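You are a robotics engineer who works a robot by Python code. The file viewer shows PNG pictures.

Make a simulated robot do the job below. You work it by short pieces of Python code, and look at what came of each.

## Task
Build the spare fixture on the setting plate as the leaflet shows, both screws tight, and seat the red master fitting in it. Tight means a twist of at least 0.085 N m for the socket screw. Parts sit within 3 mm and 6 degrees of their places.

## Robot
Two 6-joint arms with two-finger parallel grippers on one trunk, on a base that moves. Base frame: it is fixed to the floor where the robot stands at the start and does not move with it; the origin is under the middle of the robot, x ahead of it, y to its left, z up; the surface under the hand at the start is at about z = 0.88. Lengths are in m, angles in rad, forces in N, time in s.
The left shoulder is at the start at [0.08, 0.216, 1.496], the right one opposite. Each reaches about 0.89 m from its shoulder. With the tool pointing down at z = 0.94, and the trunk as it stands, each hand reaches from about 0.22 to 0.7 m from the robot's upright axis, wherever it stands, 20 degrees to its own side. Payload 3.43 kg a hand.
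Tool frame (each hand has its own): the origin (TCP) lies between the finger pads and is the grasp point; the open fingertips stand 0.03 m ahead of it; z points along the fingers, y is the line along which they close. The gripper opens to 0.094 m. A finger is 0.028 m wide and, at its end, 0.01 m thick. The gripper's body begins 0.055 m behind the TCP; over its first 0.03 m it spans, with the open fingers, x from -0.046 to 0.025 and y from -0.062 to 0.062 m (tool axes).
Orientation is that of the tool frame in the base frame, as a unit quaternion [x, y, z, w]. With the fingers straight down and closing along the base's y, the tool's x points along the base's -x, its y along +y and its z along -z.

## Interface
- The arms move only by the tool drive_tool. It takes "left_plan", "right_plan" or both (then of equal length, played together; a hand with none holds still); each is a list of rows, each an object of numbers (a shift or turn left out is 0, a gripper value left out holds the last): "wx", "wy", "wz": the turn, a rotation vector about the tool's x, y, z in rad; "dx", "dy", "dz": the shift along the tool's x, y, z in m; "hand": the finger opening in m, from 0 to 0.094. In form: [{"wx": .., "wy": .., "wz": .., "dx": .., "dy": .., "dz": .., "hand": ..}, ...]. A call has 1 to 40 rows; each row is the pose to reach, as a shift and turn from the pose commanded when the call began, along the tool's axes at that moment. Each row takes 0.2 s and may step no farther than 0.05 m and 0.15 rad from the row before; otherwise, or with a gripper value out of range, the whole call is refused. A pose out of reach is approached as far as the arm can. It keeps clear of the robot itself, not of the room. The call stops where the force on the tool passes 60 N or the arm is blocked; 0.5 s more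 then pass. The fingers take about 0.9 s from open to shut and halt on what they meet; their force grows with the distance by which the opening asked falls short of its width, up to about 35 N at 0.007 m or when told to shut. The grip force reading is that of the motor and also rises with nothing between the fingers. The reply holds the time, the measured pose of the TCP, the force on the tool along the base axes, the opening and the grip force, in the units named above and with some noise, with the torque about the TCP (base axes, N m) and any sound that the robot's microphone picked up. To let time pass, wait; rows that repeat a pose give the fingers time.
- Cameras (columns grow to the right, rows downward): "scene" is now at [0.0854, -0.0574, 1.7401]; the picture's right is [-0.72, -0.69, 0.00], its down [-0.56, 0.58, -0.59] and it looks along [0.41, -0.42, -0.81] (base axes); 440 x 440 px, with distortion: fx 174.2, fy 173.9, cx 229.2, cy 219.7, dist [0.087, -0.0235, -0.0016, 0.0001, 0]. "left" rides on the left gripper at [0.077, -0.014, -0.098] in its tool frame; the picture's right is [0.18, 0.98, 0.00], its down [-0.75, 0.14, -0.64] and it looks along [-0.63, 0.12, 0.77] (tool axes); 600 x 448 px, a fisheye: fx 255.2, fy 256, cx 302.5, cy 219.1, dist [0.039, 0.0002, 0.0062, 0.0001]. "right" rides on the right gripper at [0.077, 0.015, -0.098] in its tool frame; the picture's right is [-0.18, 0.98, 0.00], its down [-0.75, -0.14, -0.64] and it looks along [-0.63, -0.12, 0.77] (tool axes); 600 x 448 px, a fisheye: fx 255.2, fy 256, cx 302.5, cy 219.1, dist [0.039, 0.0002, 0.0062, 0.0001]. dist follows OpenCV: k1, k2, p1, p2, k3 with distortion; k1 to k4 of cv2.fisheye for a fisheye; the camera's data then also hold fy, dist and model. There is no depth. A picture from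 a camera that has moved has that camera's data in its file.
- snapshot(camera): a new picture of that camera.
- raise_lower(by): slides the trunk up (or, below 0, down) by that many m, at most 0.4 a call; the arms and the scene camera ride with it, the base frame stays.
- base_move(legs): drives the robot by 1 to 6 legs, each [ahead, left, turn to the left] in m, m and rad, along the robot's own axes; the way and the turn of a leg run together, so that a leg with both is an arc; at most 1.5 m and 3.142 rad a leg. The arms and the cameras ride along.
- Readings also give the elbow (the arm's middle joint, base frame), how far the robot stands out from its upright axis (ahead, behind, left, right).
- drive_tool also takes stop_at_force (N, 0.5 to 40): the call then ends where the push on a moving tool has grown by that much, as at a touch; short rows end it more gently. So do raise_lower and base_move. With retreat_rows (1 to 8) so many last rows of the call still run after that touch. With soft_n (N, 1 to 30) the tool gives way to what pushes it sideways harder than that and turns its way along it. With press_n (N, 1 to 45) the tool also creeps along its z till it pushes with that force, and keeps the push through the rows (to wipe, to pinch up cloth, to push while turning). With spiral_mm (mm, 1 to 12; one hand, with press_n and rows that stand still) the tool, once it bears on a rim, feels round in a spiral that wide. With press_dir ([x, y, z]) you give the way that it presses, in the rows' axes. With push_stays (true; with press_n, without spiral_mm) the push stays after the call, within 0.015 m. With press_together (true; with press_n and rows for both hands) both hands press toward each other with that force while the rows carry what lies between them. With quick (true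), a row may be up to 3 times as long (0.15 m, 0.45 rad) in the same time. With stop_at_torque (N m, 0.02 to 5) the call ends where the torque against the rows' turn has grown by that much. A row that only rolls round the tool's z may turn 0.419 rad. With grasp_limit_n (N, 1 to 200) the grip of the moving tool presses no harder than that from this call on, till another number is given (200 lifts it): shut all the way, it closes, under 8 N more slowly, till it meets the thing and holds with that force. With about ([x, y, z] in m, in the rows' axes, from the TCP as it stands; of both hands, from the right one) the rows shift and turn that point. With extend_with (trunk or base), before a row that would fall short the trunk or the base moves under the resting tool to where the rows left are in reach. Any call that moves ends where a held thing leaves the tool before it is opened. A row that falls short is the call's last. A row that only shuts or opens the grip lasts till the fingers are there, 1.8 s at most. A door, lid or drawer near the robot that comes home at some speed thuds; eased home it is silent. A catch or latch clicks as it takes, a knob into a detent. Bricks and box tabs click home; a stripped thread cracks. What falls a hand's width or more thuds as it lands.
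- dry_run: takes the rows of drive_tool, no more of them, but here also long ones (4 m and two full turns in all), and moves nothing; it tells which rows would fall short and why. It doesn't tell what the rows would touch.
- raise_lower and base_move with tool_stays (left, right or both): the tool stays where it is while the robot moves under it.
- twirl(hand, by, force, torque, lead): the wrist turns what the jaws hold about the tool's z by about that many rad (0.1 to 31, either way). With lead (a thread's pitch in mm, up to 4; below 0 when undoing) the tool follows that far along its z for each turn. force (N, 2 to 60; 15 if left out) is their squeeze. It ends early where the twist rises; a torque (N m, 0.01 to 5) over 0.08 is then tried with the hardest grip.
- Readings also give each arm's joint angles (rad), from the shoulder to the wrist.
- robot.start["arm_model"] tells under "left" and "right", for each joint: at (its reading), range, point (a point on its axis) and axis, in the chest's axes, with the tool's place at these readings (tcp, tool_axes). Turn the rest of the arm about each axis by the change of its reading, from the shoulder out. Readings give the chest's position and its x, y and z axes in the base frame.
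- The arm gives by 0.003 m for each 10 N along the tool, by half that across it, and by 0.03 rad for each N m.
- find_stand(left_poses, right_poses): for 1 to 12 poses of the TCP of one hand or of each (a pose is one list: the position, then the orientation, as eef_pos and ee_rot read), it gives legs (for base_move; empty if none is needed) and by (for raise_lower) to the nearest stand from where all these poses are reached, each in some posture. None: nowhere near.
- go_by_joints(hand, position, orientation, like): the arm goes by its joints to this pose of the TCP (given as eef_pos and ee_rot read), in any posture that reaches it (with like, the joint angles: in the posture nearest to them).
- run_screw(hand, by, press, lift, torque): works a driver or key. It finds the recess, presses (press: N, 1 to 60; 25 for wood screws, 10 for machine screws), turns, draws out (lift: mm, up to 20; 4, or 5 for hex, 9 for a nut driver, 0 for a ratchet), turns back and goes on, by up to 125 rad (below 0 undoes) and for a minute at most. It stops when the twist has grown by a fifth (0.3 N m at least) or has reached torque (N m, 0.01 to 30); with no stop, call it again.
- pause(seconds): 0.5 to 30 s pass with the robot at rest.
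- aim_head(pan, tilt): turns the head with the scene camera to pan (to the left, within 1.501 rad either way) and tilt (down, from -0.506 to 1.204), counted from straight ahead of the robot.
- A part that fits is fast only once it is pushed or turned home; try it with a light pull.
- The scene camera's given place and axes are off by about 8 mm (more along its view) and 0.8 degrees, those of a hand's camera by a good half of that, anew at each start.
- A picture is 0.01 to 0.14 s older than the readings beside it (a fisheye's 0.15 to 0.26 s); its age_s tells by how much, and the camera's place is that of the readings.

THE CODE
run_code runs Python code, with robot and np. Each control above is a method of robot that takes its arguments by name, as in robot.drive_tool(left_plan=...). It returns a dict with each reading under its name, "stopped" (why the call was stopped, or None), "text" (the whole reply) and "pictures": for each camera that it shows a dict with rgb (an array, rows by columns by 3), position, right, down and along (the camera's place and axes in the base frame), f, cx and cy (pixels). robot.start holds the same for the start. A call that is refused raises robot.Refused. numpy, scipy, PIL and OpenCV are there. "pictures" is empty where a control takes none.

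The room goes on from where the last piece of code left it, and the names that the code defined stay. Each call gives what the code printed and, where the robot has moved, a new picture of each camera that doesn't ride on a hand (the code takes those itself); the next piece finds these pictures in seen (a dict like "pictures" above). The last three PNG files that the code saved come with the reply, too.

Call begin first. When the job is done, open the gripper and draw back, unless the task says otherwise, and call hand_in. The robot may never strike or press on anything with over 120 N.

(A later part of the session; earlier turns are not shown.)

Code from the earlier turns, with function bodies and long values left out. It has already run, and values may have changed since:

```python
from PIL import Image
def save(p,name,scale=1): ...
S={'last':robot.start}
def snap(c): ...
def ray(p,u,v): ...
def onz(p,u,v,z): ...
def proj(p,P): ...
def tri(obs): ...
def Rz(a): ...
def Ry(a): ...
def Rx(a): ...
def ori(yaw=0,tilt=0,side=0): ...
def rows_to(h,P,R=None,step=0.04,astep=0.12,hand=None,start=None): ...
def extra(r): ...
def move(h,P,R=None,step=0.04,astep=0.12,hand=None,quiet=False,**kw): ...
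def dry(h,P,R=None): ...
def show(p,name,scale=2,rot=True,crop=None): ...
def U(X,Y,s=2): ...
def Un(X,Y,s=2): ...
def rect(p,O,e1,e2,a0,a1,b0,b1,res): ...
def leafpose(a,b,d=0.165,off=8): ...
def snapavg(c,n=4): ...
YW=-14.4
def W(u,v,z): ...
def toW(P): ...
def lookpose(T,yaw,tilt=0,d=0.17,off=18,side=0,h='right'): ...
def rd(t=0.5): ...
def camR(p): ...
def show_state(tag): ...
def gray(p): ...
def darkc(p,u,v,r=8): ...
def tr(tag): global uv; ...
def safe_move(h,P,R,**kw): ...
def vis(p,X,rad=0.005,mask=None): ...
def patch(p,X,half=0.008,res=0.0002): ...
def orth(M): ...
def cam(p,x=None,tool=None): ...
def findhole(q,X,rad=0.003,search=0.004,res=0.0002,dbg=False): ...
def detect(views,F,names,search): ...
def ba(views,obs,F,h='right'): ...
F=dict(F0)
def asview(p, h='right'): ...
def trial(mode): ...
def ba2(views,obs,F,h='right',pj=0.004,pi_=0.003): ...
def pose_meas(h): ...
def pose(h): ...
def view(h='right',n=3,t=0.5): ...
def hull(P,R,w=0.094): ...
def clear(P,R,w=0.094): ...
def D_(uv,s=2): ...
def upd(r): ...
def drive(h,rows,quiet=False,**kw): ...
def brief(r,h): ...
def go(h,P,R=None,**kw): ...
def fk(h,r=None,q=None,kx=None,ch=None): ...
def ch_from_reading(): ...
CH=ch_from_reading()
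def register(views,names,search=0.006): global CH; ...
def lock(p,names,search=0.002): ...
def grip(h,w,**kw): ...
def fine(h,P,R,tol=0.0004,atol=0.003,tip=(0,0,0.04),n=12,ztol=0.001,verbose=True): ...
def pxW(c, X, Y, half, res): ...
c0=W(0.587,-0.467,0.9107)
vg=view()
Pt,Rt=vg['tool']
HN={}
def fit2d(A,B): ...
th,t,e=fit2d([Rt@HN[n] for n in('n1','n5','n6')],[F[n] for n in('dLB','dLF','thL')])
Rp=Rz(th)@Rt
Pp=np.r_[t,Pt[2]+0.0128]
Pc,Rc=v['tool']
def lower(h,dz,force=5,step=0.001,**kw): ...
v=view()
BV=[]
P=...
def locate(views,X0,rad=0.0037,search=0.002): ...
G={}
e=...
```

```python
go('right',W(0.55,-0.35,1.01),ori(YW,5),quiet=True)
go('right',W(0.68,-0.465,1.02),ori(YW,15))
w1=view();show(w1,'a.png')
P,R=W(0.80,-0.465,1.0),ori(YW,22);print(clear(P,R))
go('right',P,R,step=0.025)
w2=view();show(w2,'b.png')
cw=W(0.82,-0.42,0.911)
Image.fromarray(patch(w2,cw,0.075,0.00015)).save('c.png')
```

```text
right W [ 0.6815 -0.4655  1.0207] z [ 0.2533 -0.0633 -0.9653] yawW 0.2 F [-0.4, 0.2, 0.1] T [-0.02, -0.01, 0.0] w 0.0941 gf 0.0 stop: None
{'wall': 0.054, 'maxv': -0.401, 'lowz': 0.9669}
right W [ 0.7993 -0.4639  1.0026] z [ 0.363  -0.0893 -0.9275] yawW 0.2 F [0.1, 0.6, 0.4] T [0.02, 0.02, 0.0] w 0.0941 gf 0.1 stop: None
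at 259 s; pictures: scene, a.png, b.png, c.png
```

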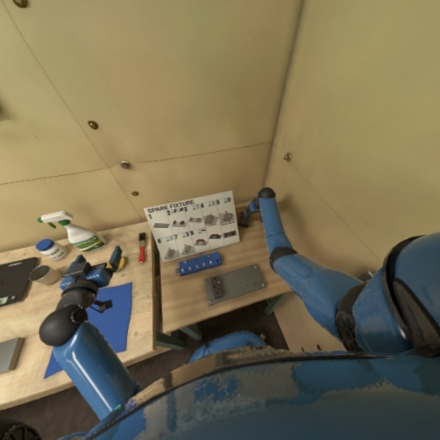

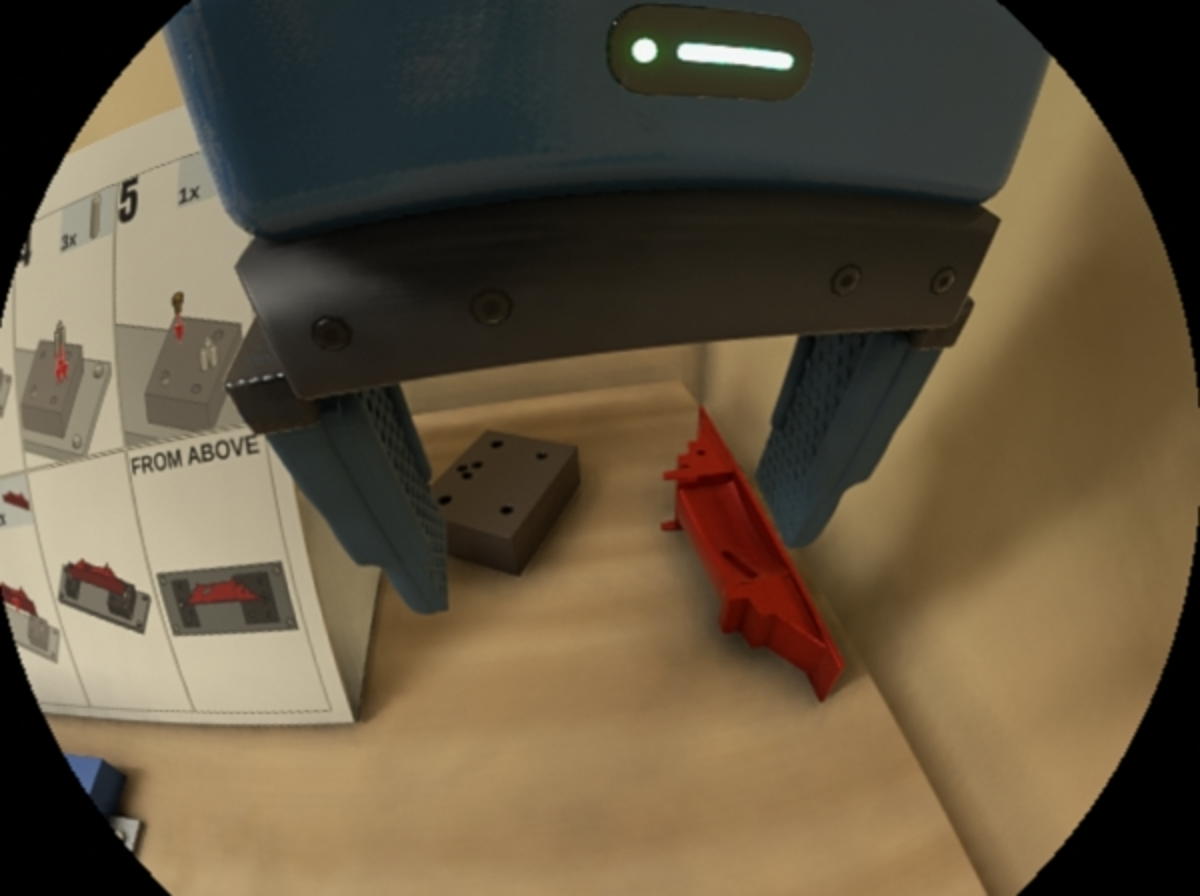

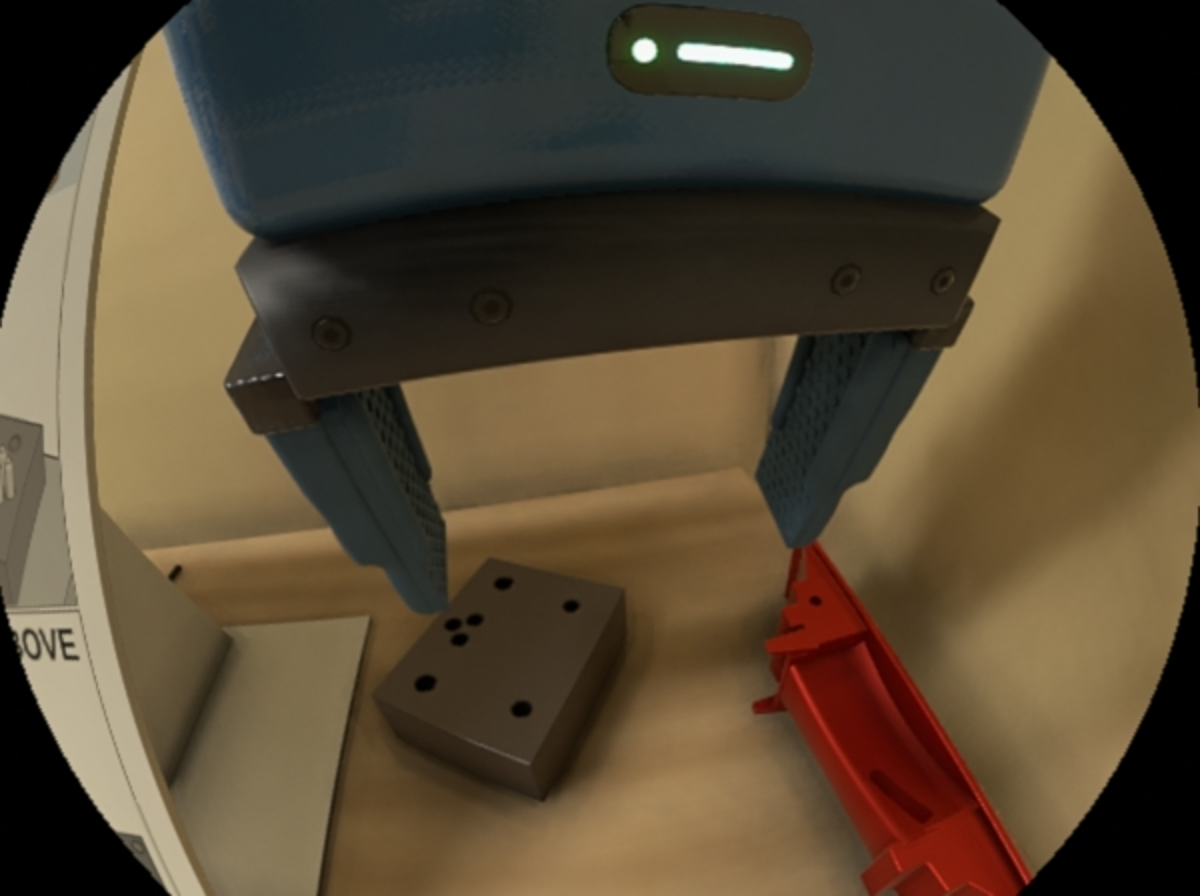

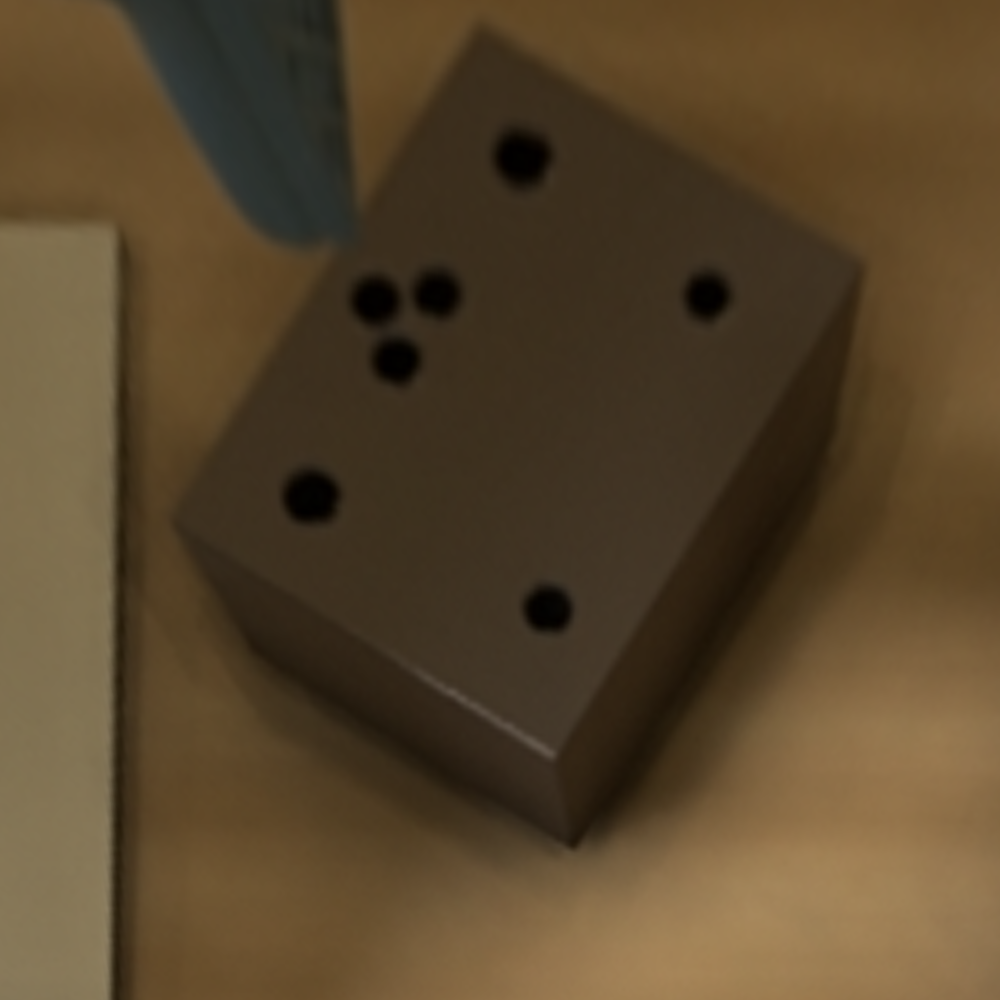

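```python
CHhigh=dict(CH)
def trunk(by,**kw):
    global CH
    z0=S['last']['chest position'][2];t0=S['last']['trunk travel left (down, up)']
    r=upd(robot.raise_lower(by=by,**kw));r=rd(1.5)
    dz=r['chest position'][2]-z0;print('trunk',dz,t0,r['trunk travel left (down, up)'],r['chest position'],r['stopped'])
    CH=dict(pos=np.array([CH['pos'][0],CH['pos'][1],r['chest position'][2]]),yaw=CH['yaw'])
    print('fk-meas',(pose('right')[0]-pose_meas('right')[0])*1000)
trunk(-0.14,tool_stays='right')
WC=W(0.8365,-0.4227,0.911)
Rg=ori(YW+58.1,20)
tip=np.r_[WC[:2],0.890]+Rg[:,0]*[1,1,0]*0.003
Pg=tip-0.03*Rg[:,2];Ph=Pg-0.05*Rg[:,2]
print(clear(Pg,Rg),clear(Ph,Rg),toW(Pg),toW(Ph))
print(dry('right',Ph,Rg))
```

```text
trunk -0.13850000000000007 [-0.827, 0.013] [-0.687, 0.153] [0.0882, -0.1446, 1.3569] None
fk-meas [-1.7915 -1.1053 -0.3844]
{'wall': 0.0397, 'maxv': -0.3778, 'lowz': 0.8852} {'wall': 0.0252, 'maxv': -0.3923, 'lowz': 0.9322} [ 0.8296 -0.4338  0.9182] [ 0.8206 -0.4483  0.9652]
every row is in reach
at 263 s; pictures: scene
```

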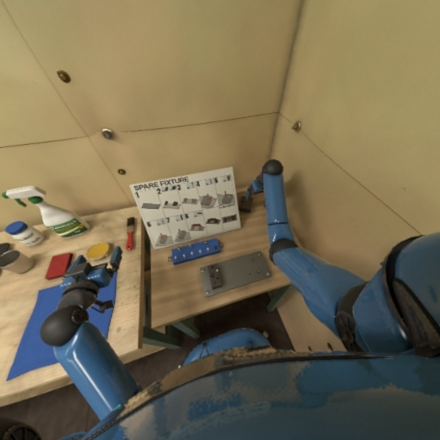

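```python
Rg=ori(YW+58.1,15)
tip=np.r_[WC[:2],0.890]+Rg[:,0]*[1,1,0]*0.002
Pg=tip-0.03*Rg[:,2];Ph=Pg-0.045*Rg[:,2]
print(clear(Pg,Rg),clear(Ph,Rg))
go('right',Ph+[0,0,0.015],Rg,step=0.015,astep=0.08)
fine('right',Ph,Rg,tol=0.0006,atol=0.005)
v=view();show(v,'a.png')
Image.fromarray(patch(v,cw,0.075,0.00015)).save('b.png')
WH={}
for n,xy in dict(wF=(521,157),wB=(311,495),ws=(707,295),wb=(548,608),w1=(437,293),w2=(396,360),w3=(375,300)).items():
    X=pxW(cw,*xy,0.075,0.00015);Xh,s,rad,e=findhole(v,X,rad=0.0037,search=0.003);WH[n]=Xh;print(n,toW(Xh-X)*1000,s,rad)
```

```text
{'wall': 0.057, 'maxv': -0.3704, 'lowz': 0.8864} {'wall': 0.0471, 'maxv': -0.3803, 'lowz': 0.9298}
right W [ 0.8255 -0.4399  0.9783] z [ 0.189   0.1765 -0.966 ] yawW 58.2 F [0.2, -0.5, 1.3] T [0.02, -0.01, -0.01] w 0.0941 gf 0.0 stop: None
fine 7 err mm [-0.5748  0.135  -0.1489] mrad [-0.2813 -2.0565  2.9582]
wF [-0.9732  0.3451  0.    ] 1.5597273 0.0039092866960317284
wB [-0.8421  0.002   0.    ] 1.6337849 0.004083146230739894
ws [-0.7696  0.4171  0.    ] 1.4276954 0.003267174266737289
wb [-0.471   0.1605  0.    ] 1.6413015 0.003611324961055909
w1 [-0.7549  0.2241  0.    ] 1.4899914 0.003505252416501276
w2 [-0.649   0.1091  0.    ] 1.5473853 0.003529758020922786
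w3 [-0.6469  0.3773  0.    ] 1.549574 0.003546556939315306
at 270 s; pictures: scene, a.png, b.png
```

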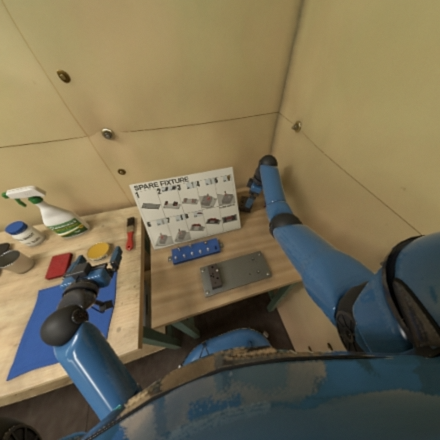

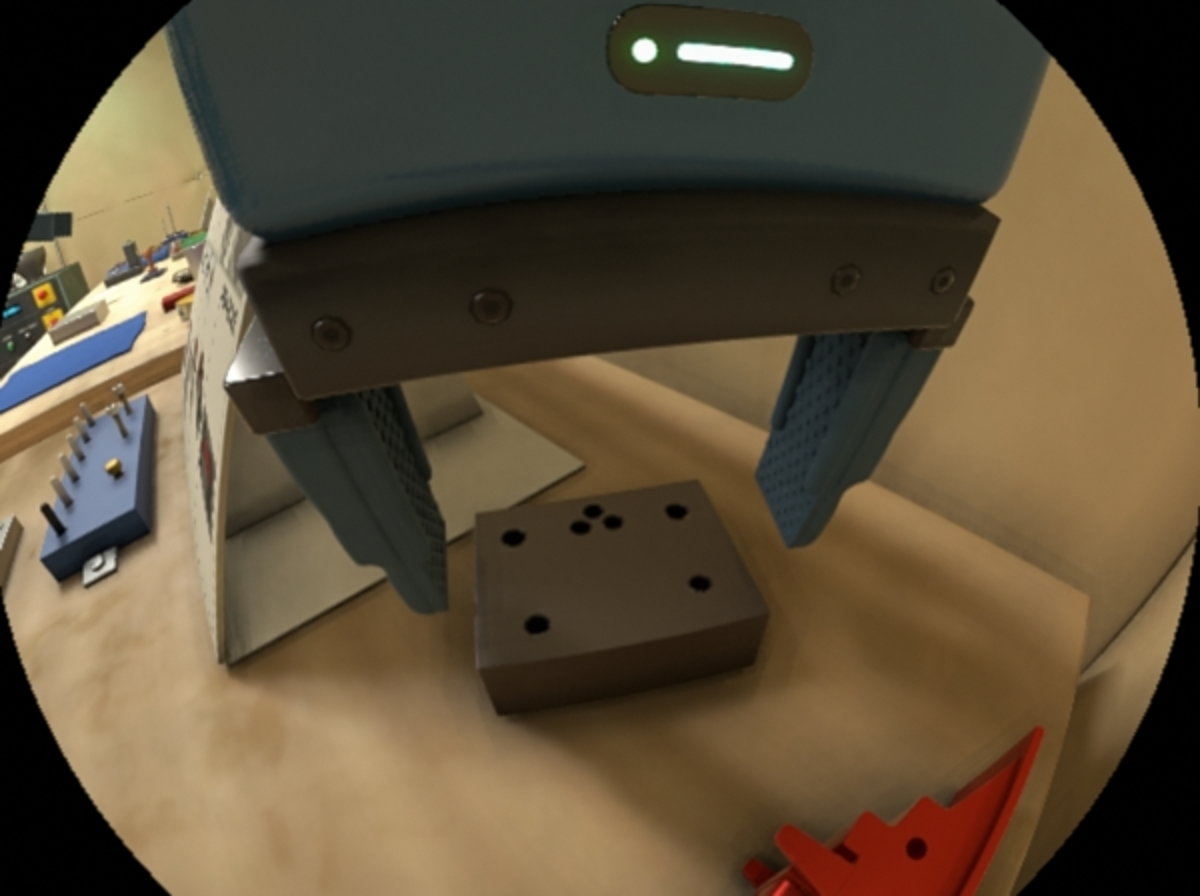

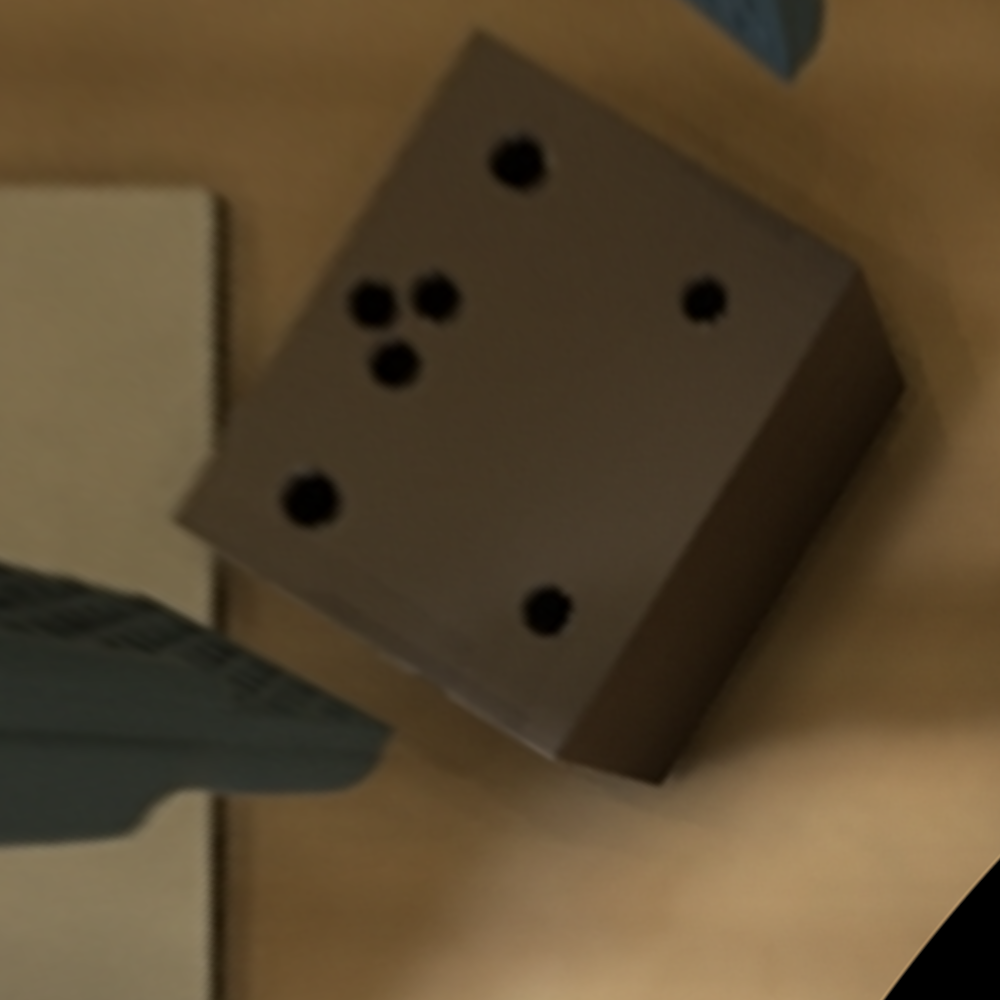

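```python
Pg=Pg+W(-0.0007,0.00025,0)
fine('right',Pg-0.028*Rg[:,2],Rg,tol=0.0005,atol=0.005)
r=go('right',Pg,Rg,step=0.004,stop_at_force=4);assert not r['stopped']
r=grip('right',0.0)
vg=view();show(vg,'a.png')
Pt,Rt=vg['tool'];HW={}
for n in WH:
    Xh,s,rad,e=findhole(vg,WH[n],rad=0.0037,search=0.003);HW[n]=Rt.T@(Xh-Pt);print(n,toW(Xh-WH[n])*1000,s,rad,HW[n]*1000)
Image.fromarray(patch(vg,cw,0.075,0.00015)).save('b.png')
```

```text
fine 6 err mm [ 0.0317 -0.3705 -0.8329] mrad [-2.4173 -0.0517  1.6972]
right W [ 0.832  -0.4313  0.9191] z [ 0.188   0.1775 -0.966 ] yawW 58.1 F [-0.3, -0.1, -0.4] T [-0.03, -0.01, 0.0] w 0.0941 gf 0.3 stop: None
right W [ 0.8321 -0.4313  0.9189] z [ 0.1873  0.1778 -0.9661] yawW 58.2 F [-0.8, 0.0, 1.3] T [0.03, 0.04, -0.04] w 0.0887 gf 34.9 stop: None
wF [ 0.7331 -0.3188  0.    ] 1.4911513 0.004076764067808768 [-24.6026 -28.8659  14.7635]
wB [ 0.8598 -0.402   0.    ] 1.5832019 0.0042002193032417865 [-24.409   30.3789  14.6431]
ws [ 0.3343 -0.3382  0.    ] 1.4008203 0.003405010776198664 [  8.9011 -25.8087   5.8051]
wb [ 0.506  -0.5487  0.    ] 1.6090977 0.003696502854341615 [13.3884 26.0121  4.5456]
w1 [ 0.6512 -0.328   0.    ] 1.5571791 0.0035912465311370018 [-24.5141  -5.073   14.7123]
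w2 [ 0.7718 -0.4113  0.    ] 1.5238967 0.003588739888157256 [-24.3944   6.4122  14.667 ]
w3 [ 0.6544 -0.4636  0.    ] 1.5454867 0.0036069780123518078 [-31.6838   0.6406  16.622 ]
at 277 s; pictures: scene, a.png, b.png
```

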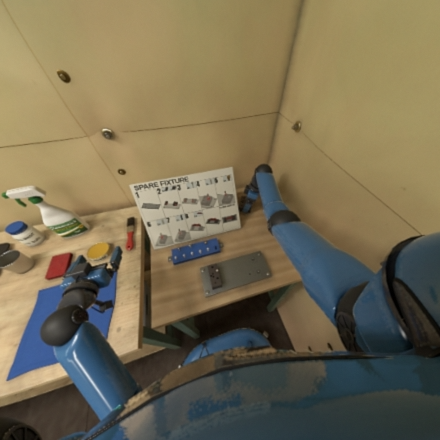

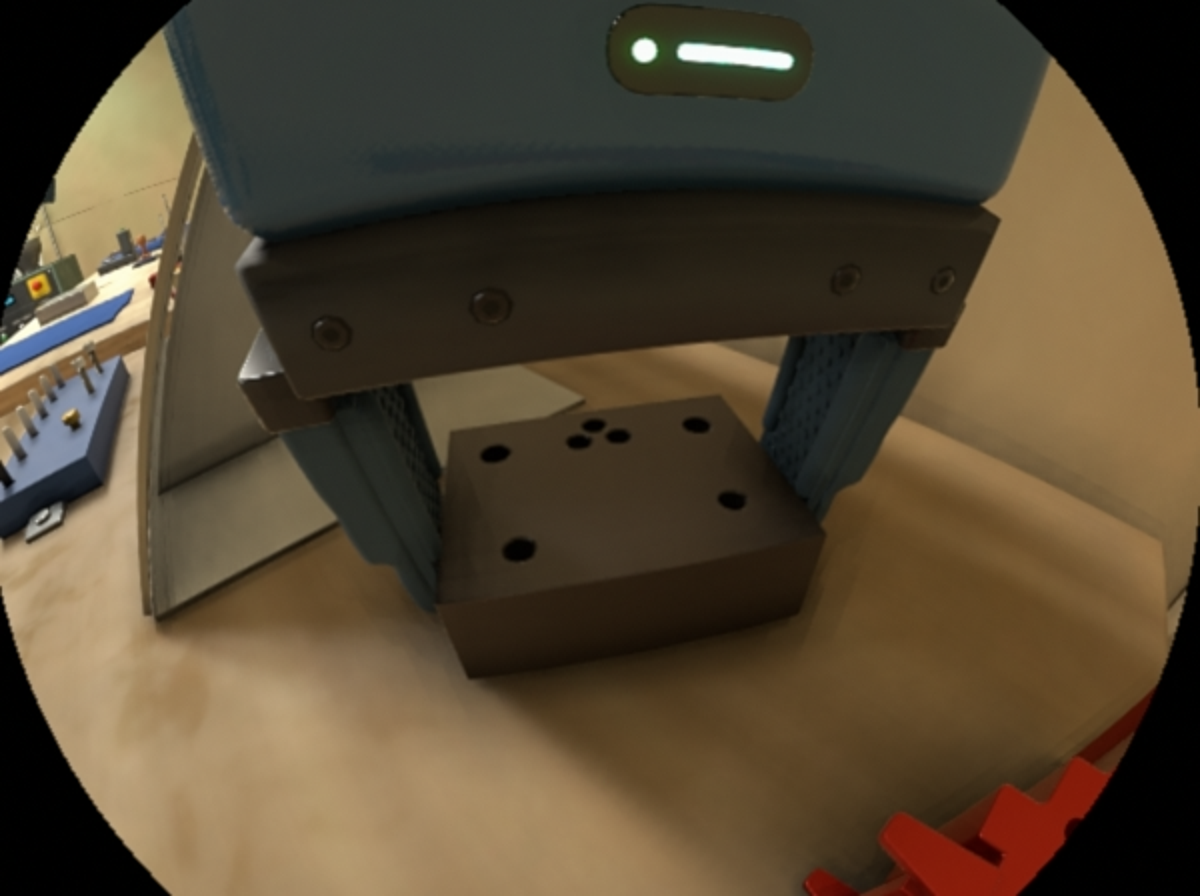

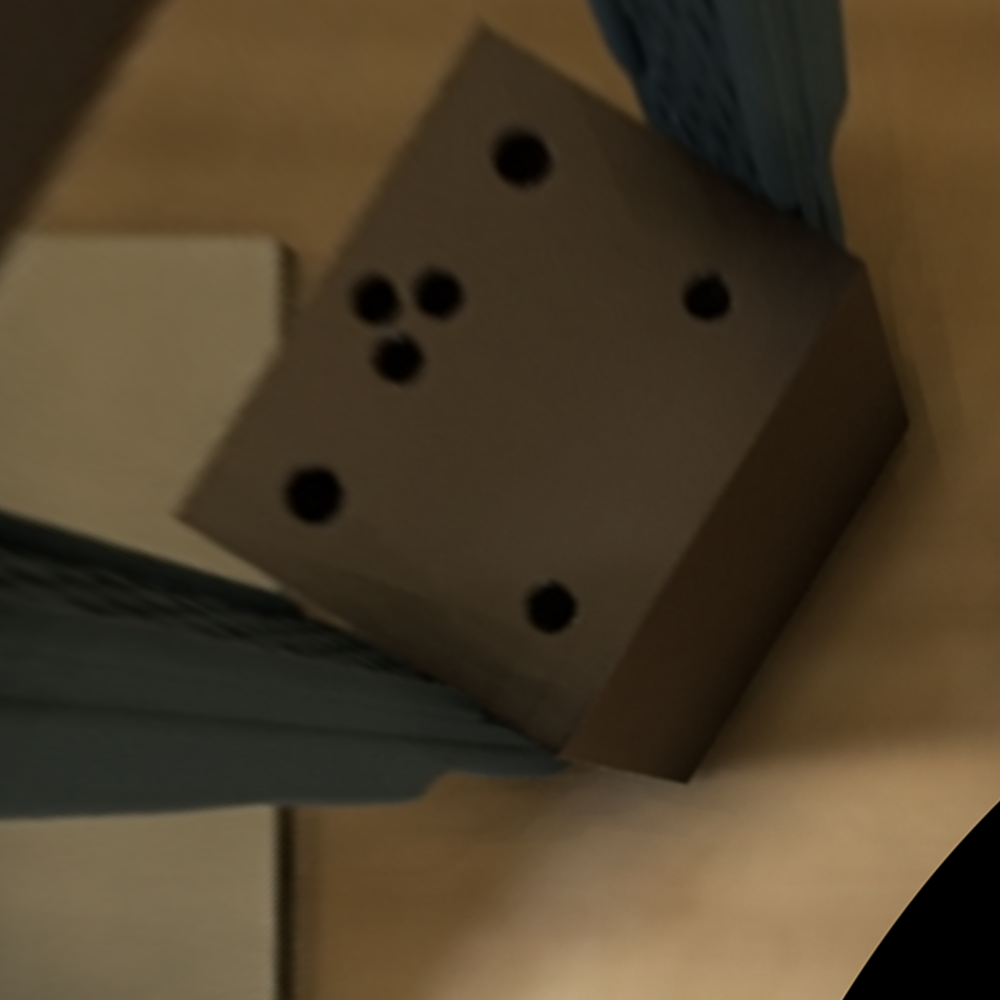

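```python
WT={}
for n in WH:
    WT[n],e=locate([w1,w2,v],WH[n]);print(n,toW(WT[n]),e)
dist=lambda a,b:np.linalg.norm(a-b)*1000
print(dist(WT['wF'],WT['wB']),dist(WT['wF'],WT['ws']),dist(WT['wB'],WT['ws']),'plate',dist(F['dRF'],F['dRB']),np.linalg.norm((F['dRF']-F['thR'])[:2]),np.linalg.norm((F['dRB']-F['thR'])[:2]))
uvg={n:proj(vg,Pt+Rt@HW[n]) for n in HW}
for z in [0.911,0.9105,0.910,0.9095,0.909]:
    X={n:onz(vg,*uvg[n],z) for n in HW};print(z,dist(X['wF'],X['wB']),dist(X['wF'],X['ws']),dist(X['wB'],X['ws']),fit2d([X[n] for n in HW],[WT[n] for n in HW])[2].std()*1000)
go('right',Pt+[0,0,0.02],Rt,step=0.008)
go('right',Pt+[0,0,0.045]+W(-0.02,-0.025,0),Rt,step=0.012)
r=rd(1);print(r['right_mean force'])
go('right',W(0.66,-0.455,0.975),Rt,step=0.025)
trunk(0.14,tool_stays='right')
```

```text
wF [ 0.8701 -0.4231  0.912 ] [[-0.4, -0.2], [0.3, -0.2], [-0.0, 0.6]]
wB [ 0.8199 -0.3918  0.9114] [[-0.1, -0.2], [-0.1, 0.3]]
ws [ 0.8496 -0.4507  0.912 ] [[-0.4, -0.2], [0.3, -0.1], [0.1, 0.6]]
wb [ 0.8034 -0.4269  0.9113] [[-0.6, -0.2], [0.5, 0.0], [0.1, 0.6]]
w1 [ 0.8504 -0.4103  0.9115] [[-0.5, -0.3], [0.4, -0.1], [-0.0, 0.6]]
w2 [ 0.8406 -0.4041  0.9114] [[-0.6, -0.3], [0.5, -0.0], [-0.0, 0.7]]
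w3 [ 0.8499 -0.4002  0.911 ] [[-0.3, -0.4], [0.0, 0.8]]
59.13637691350181 34.3710391958878 65.99102907442189 plate 59.9905195364214 0.03561841278282655 0.06711089651041977
0.911 59.24525005545284 34.81515260717811 65.91450734483259 0.31806202736021966
0.9105 59.61530178891083 35.03261151841281 66.32621592366625 0.34142508929683224
0.91 59.985353522368804 35.25007042964756 66.73792450250002 0.4020477387751907
0.9095 60.35540525582664 35.46752934088222 67.14963308133368 0.4861865189483887
0.909 60.72545698928454 35.68498825211689 67.56134166016744 0.583760166900806
right W [ 0.8311 -0.4318  0.9373] z [ 0.1836  0.1764 -0.967 ] yawW 58.1 F [0.0, 0.1, -1.9] T [-0.04, 0.02, 0.04] w 0.0887 gf 35.0 stop: None
right W [ 0.8108 -0.4556  0.9653] z [ 0.1896  0.1843 -0.9644] yawW 58.1 F [-0.3, -0.7, -2.8] T [-0.03, 0.0, 0.01] w 0.0887 gf 34.9 stop: None
[0.05, 0.22, -2.76]
Traceback (most recent call last):
  File "code43", line 13, in <module>
    go('right',W(0.66,-0.455,0.975),Rt,step=0.025)
    ~~^^^^^^^^^^^^^^^^^^^^^^^^^^^^^^^^^^^^^^^^^^^^
  File "code29", line 5, in go
    if 'every row' not in t: raise RuntimeError('unreachable '+str(toW(P))+t[:400])
                             ^^^^^^^^^^^^^^^^^^^^^^^^^^^^^^^^^^^^^^^^^^^^^^^^^^^^^^
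RuntimeError: unreachable [ 0.66  -0.455  0.975]right hand would fall short: row 2 (row 2: joint 5 at its end (1 is at the shoulder); short by 0.028 m and 0.0 rad; the last pose is in reach with the trunk moved by 0.05 m; with extend_with the robot looks for a place from which the rows are in reach)
at 280 s; pictures: scene
```

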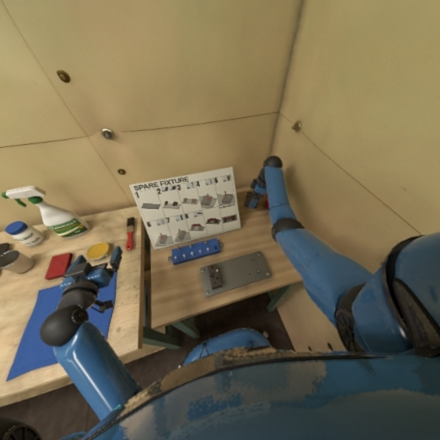

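```python
HW={n:Rt.T@(onz(vg,*uvg[n],0.9097)-Pt) for n in uvg}
go('right',W(0.76,-0.455,0.965),Rt,step=0.02)
trunk(0.07,tool_stays='right')
go('right',W(0.66,-0.45,0.975),Rt,step=0.02)
trunk(0.07,tool_stays='right')
th,t,e=fit2d([Rt@HW[n] for n in('wF','wB','ws')],[F[n] for n in('dRF','dRB','thR')])
print(th,e*1000)
Rp=Rz(th)@Rt;Pp=np.r_[t,0.9245-(Rt@HW['ws'])[2]];print(toW(Pp))
go('right',W(0.58,-0.40,0.975),Rz(-70)@Rt,step=0.025,astep=0.1)
go('right',Pp+[0,0,0.04]+W(0,-0.04,0),Rp,step=0.025,astep=0.1)
v=view();show(v,'a.png')
for n in ['thR']:
    X,s,rad,e=findhole(v,F[n],search=0.003);print(n,toW(X-F[n])*1000,s,rad,D_(proj(v,F[n])))
Pc,Rc=v['tool']
for n in ('wF','wB','ws','wb'):
    X0=Pc+Rc@HW[n];X,s,rad,e=findhole(v,X0,rad=0.0037,search=0.002);print(n,toW(X-X0)*1000,s)
```

```text
right W [ 0.759  -0.455   0.9632] z [ 0.1861  0.1739 -0.967 ] yawW 58.1 F [-0.2, 0.0, -2.9] T [0.02, 0.07, -0.01] w 0.0887 gf 35.1 stop: None
trunk 0.06790000000000007 [-0.687, 0.153] [-0.757, 0.083] [0.0879, -0.1441, 1.4248] None
fk-meas [-0.5493  0.5076  1.1225]
right W [ 0.6616 -0.4496  0.9771] z [ 0.1861  0.1747 -0.9669] yawW 58.1 F [0.1, -0.6, -2.3] T [0.0, 0.02, -0.01] w 0.0887 gf 34.9 stop: None
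trunk 0.07159999999999989 [-0.757, 0.083] [-0.827, 0.013] [0.0885, -0.1444, 1.4964] None
fk-meas [-0.8963 -1.1097  1.3178]
-148.59118346184414 [[-0.1192  0.1358]
 [ 0.0794  0.0379]
 [ 0.0398 -0.1736]]
[ 0.4905 -0.306   0.9337]
right W [ 0.5786 -0.4     0.9753] z [ 0.2295 -0.1125 -0.9668] yawW -11.8 F [0.7, 0.5, -2.4] T [-0.01, 0.01, 0.01] w 0.0887 gf 34.6 stop: None
right W [ 0.4912 -0.3465  0.9736] z [-0.0619 -0.2495 -0.9664] yawW -90.7 F [-0.6, 0.7, -2.9] T [-0.01, -0.01, 0.02] w 0.0887 gf 34.8 stop: None
thR [-0.19   -0.7646  0.    ] 0.97950983 0.003203578736291532 [753.4 762.8]
wF [-0.07    0.3033  0.    ] 1.298472
wB [-0.0498  0.1631  0.    ] 1.5135361
ws [-0.0735  0.204   0.    ] 0.95043975
wb [-0.0398  0.0541  0.    ] 1.3833429
at 296 s; pictures: scene, a.png
```

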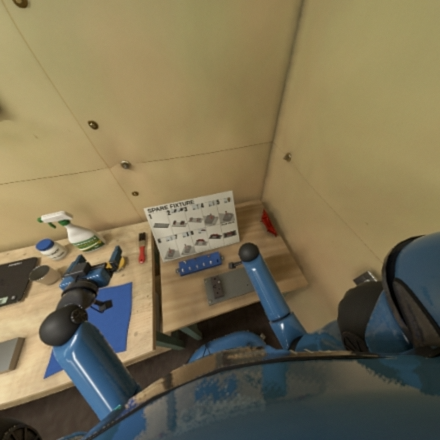

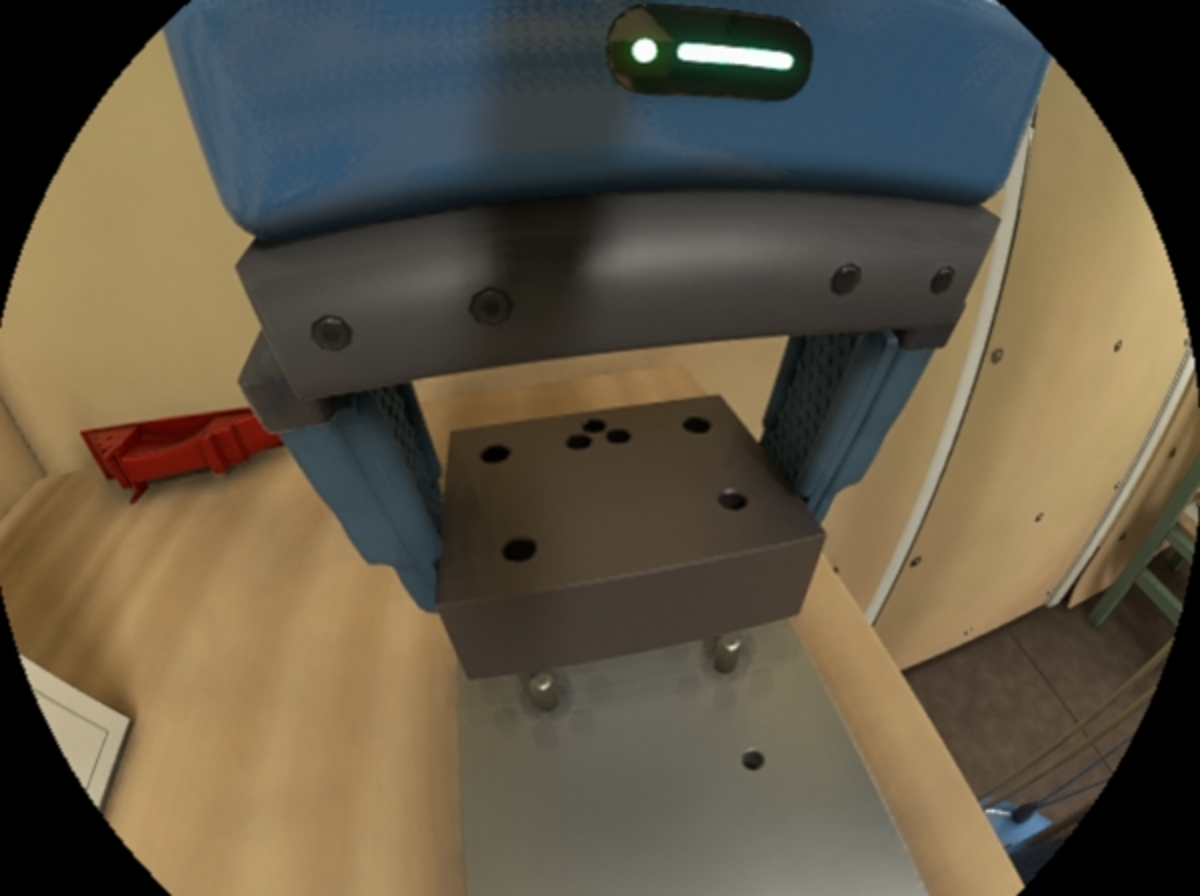

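```python
CH=dict(CHhigh);v['r']['CH']=CH;v=cam(v)
X,s,rad,e=findhole(v,F['thR'],search=0.003);corr=X-F['thR'];print(toW(corr)*1000)
Pq=Pp+corr*[1,1,0]
go('right',Pq+[0,0,0.024],Rp,step=0.015)
fine('right',Pq+[0,0,0.0175],Rp,tol=0.0003,atol=0.004)
r=lower('right',0.020,force=6)
print('height above seat mm',(pose('right')[0][2]-Pp[2])*1000)
v=view();show(v,'a.png');print(S['last']['right_mean force'])
```

```text
[ 0.1476 -0.443   0.    ]
right W [ 0.4906 -0.3059  0.9568] z [-0.0673 -0.2473 -0.9666] yawW -90.6 F [0.9, 1.3, -2.3] T [0.03, 0.03, 0.0] w 0.0887 gf 35.1 stop: None
fine 12 err mm [ 0.0909  0.4838 -0.6407] mrad [-0.346  -0.1486 -3.4026]
right W [ 0.4911 -0.3067  0.9335] z [-0.0654 -0.2497 -0.9661] yawW -90.6 F [0.3, 1.2, 3.5] T [-0.12, -0.21, 0.03] w 0.0887 gf 35.2 stop: None
height above seat mm -0.14193519851990466
[0.24, 1.12, 3.64]
at 307 s; pictures: scene, a.png
```

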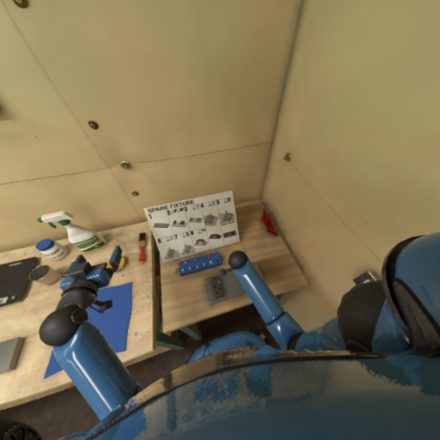

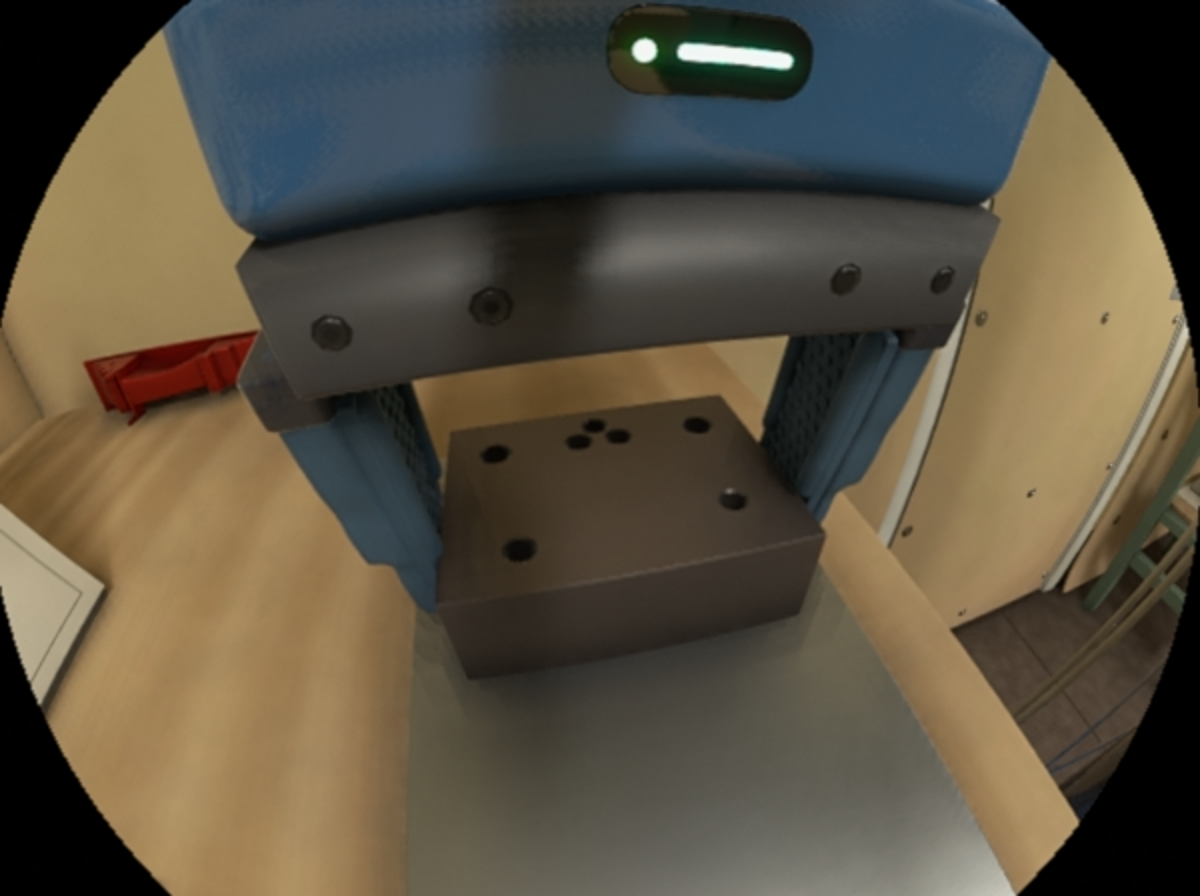

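```python
r=grip('right',0.094)
P,R=pose('right');go('right',P-0.045*R[:,2],R,step=0.01)
BW=[]
for T,yaw in [((0.49,-0.315),-70),((0.49,-0.315),0),((0.49,-0.315),60)]:
    P,R=lookpose(W(*T,0.9245),YW+yaw,0,d=0.165,off=15);go('right',P,R,quiet=True);BW.append(view())
for n in HW:
    G[n],e=locate(BW,Pp+Rp@HW[n]);print(n,toW(G[n]),e)
show(BW[1],'a.png')
KV=[]
for T,yaw,tl in [((0.63,-0.16),0,0),((0.63,-0.07),0,0)]:
    P,R=lookpose(W(*T,0.91),YW+yaw,tl,d=0.17,off=22);print(toW(P));go('right',P,R,quiet=True);KV.append(view())
show(KV[0],'b.png');show(KV[1],'c.png')
```

```text
right W [ 0.4909 -0.3071  0.9334] z [-0.0676 -0.2492 -0.9661] yawW -90.6 F [-0.1, -0.5, 0.4] T [-0.01, 0.01, 0.0] w 0.0939 gf 0.2 stop: None
right W [ 0.4915 -0.2961  0.9748] z [-0.0667 -0.2481 -0.9665] yawW -90.6 F [-0.6, -0.8, 0.5] T [-0.03, -0.04, 0.03] w 0.0939 gf 0.1 stop: None
wF [ 0.4604 -0.3348  0.9239] [[-0.9, -0.6], [-0.5, 0.8], [-0.3, 0.3]]
wB [ 0.5205 -0.3356  0.9238] [[-0.9, -0.7], [-0.0, 0.8], [-0.3, 0.0]]
ws [ 0.4636 -0.2993  0.9212] [[-0.1, -0.1], [-0.0, 0.1]]
wb [ 0.5165 -0.2961  0.9237] [[-0.8, -0.9], [-0.7, 0.8], [-0.0, 0.3]]
w1 [ 0.4847 -0.3353  0.9237] [[-0.7, -0.8], [-0.8, 0.7], [-0.1, 0.4]]
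w2 [ 0.4964 -0.3354  0.9235] [[-0.6, -0.7], [-0.6, 0.7], [-0.1, 0.3]]
w3 [ 0.4904 -0.3427  0.9236] [[-0.6, -0.7], [-0.6, 0.7], [-0.0, 0.2]]
[ 0.6376 -0.1799  0.9738]
[ 0.6376 -0.0899  0.9738]
at 321 s; pictures: scene, a.png, b.png, c.png
```

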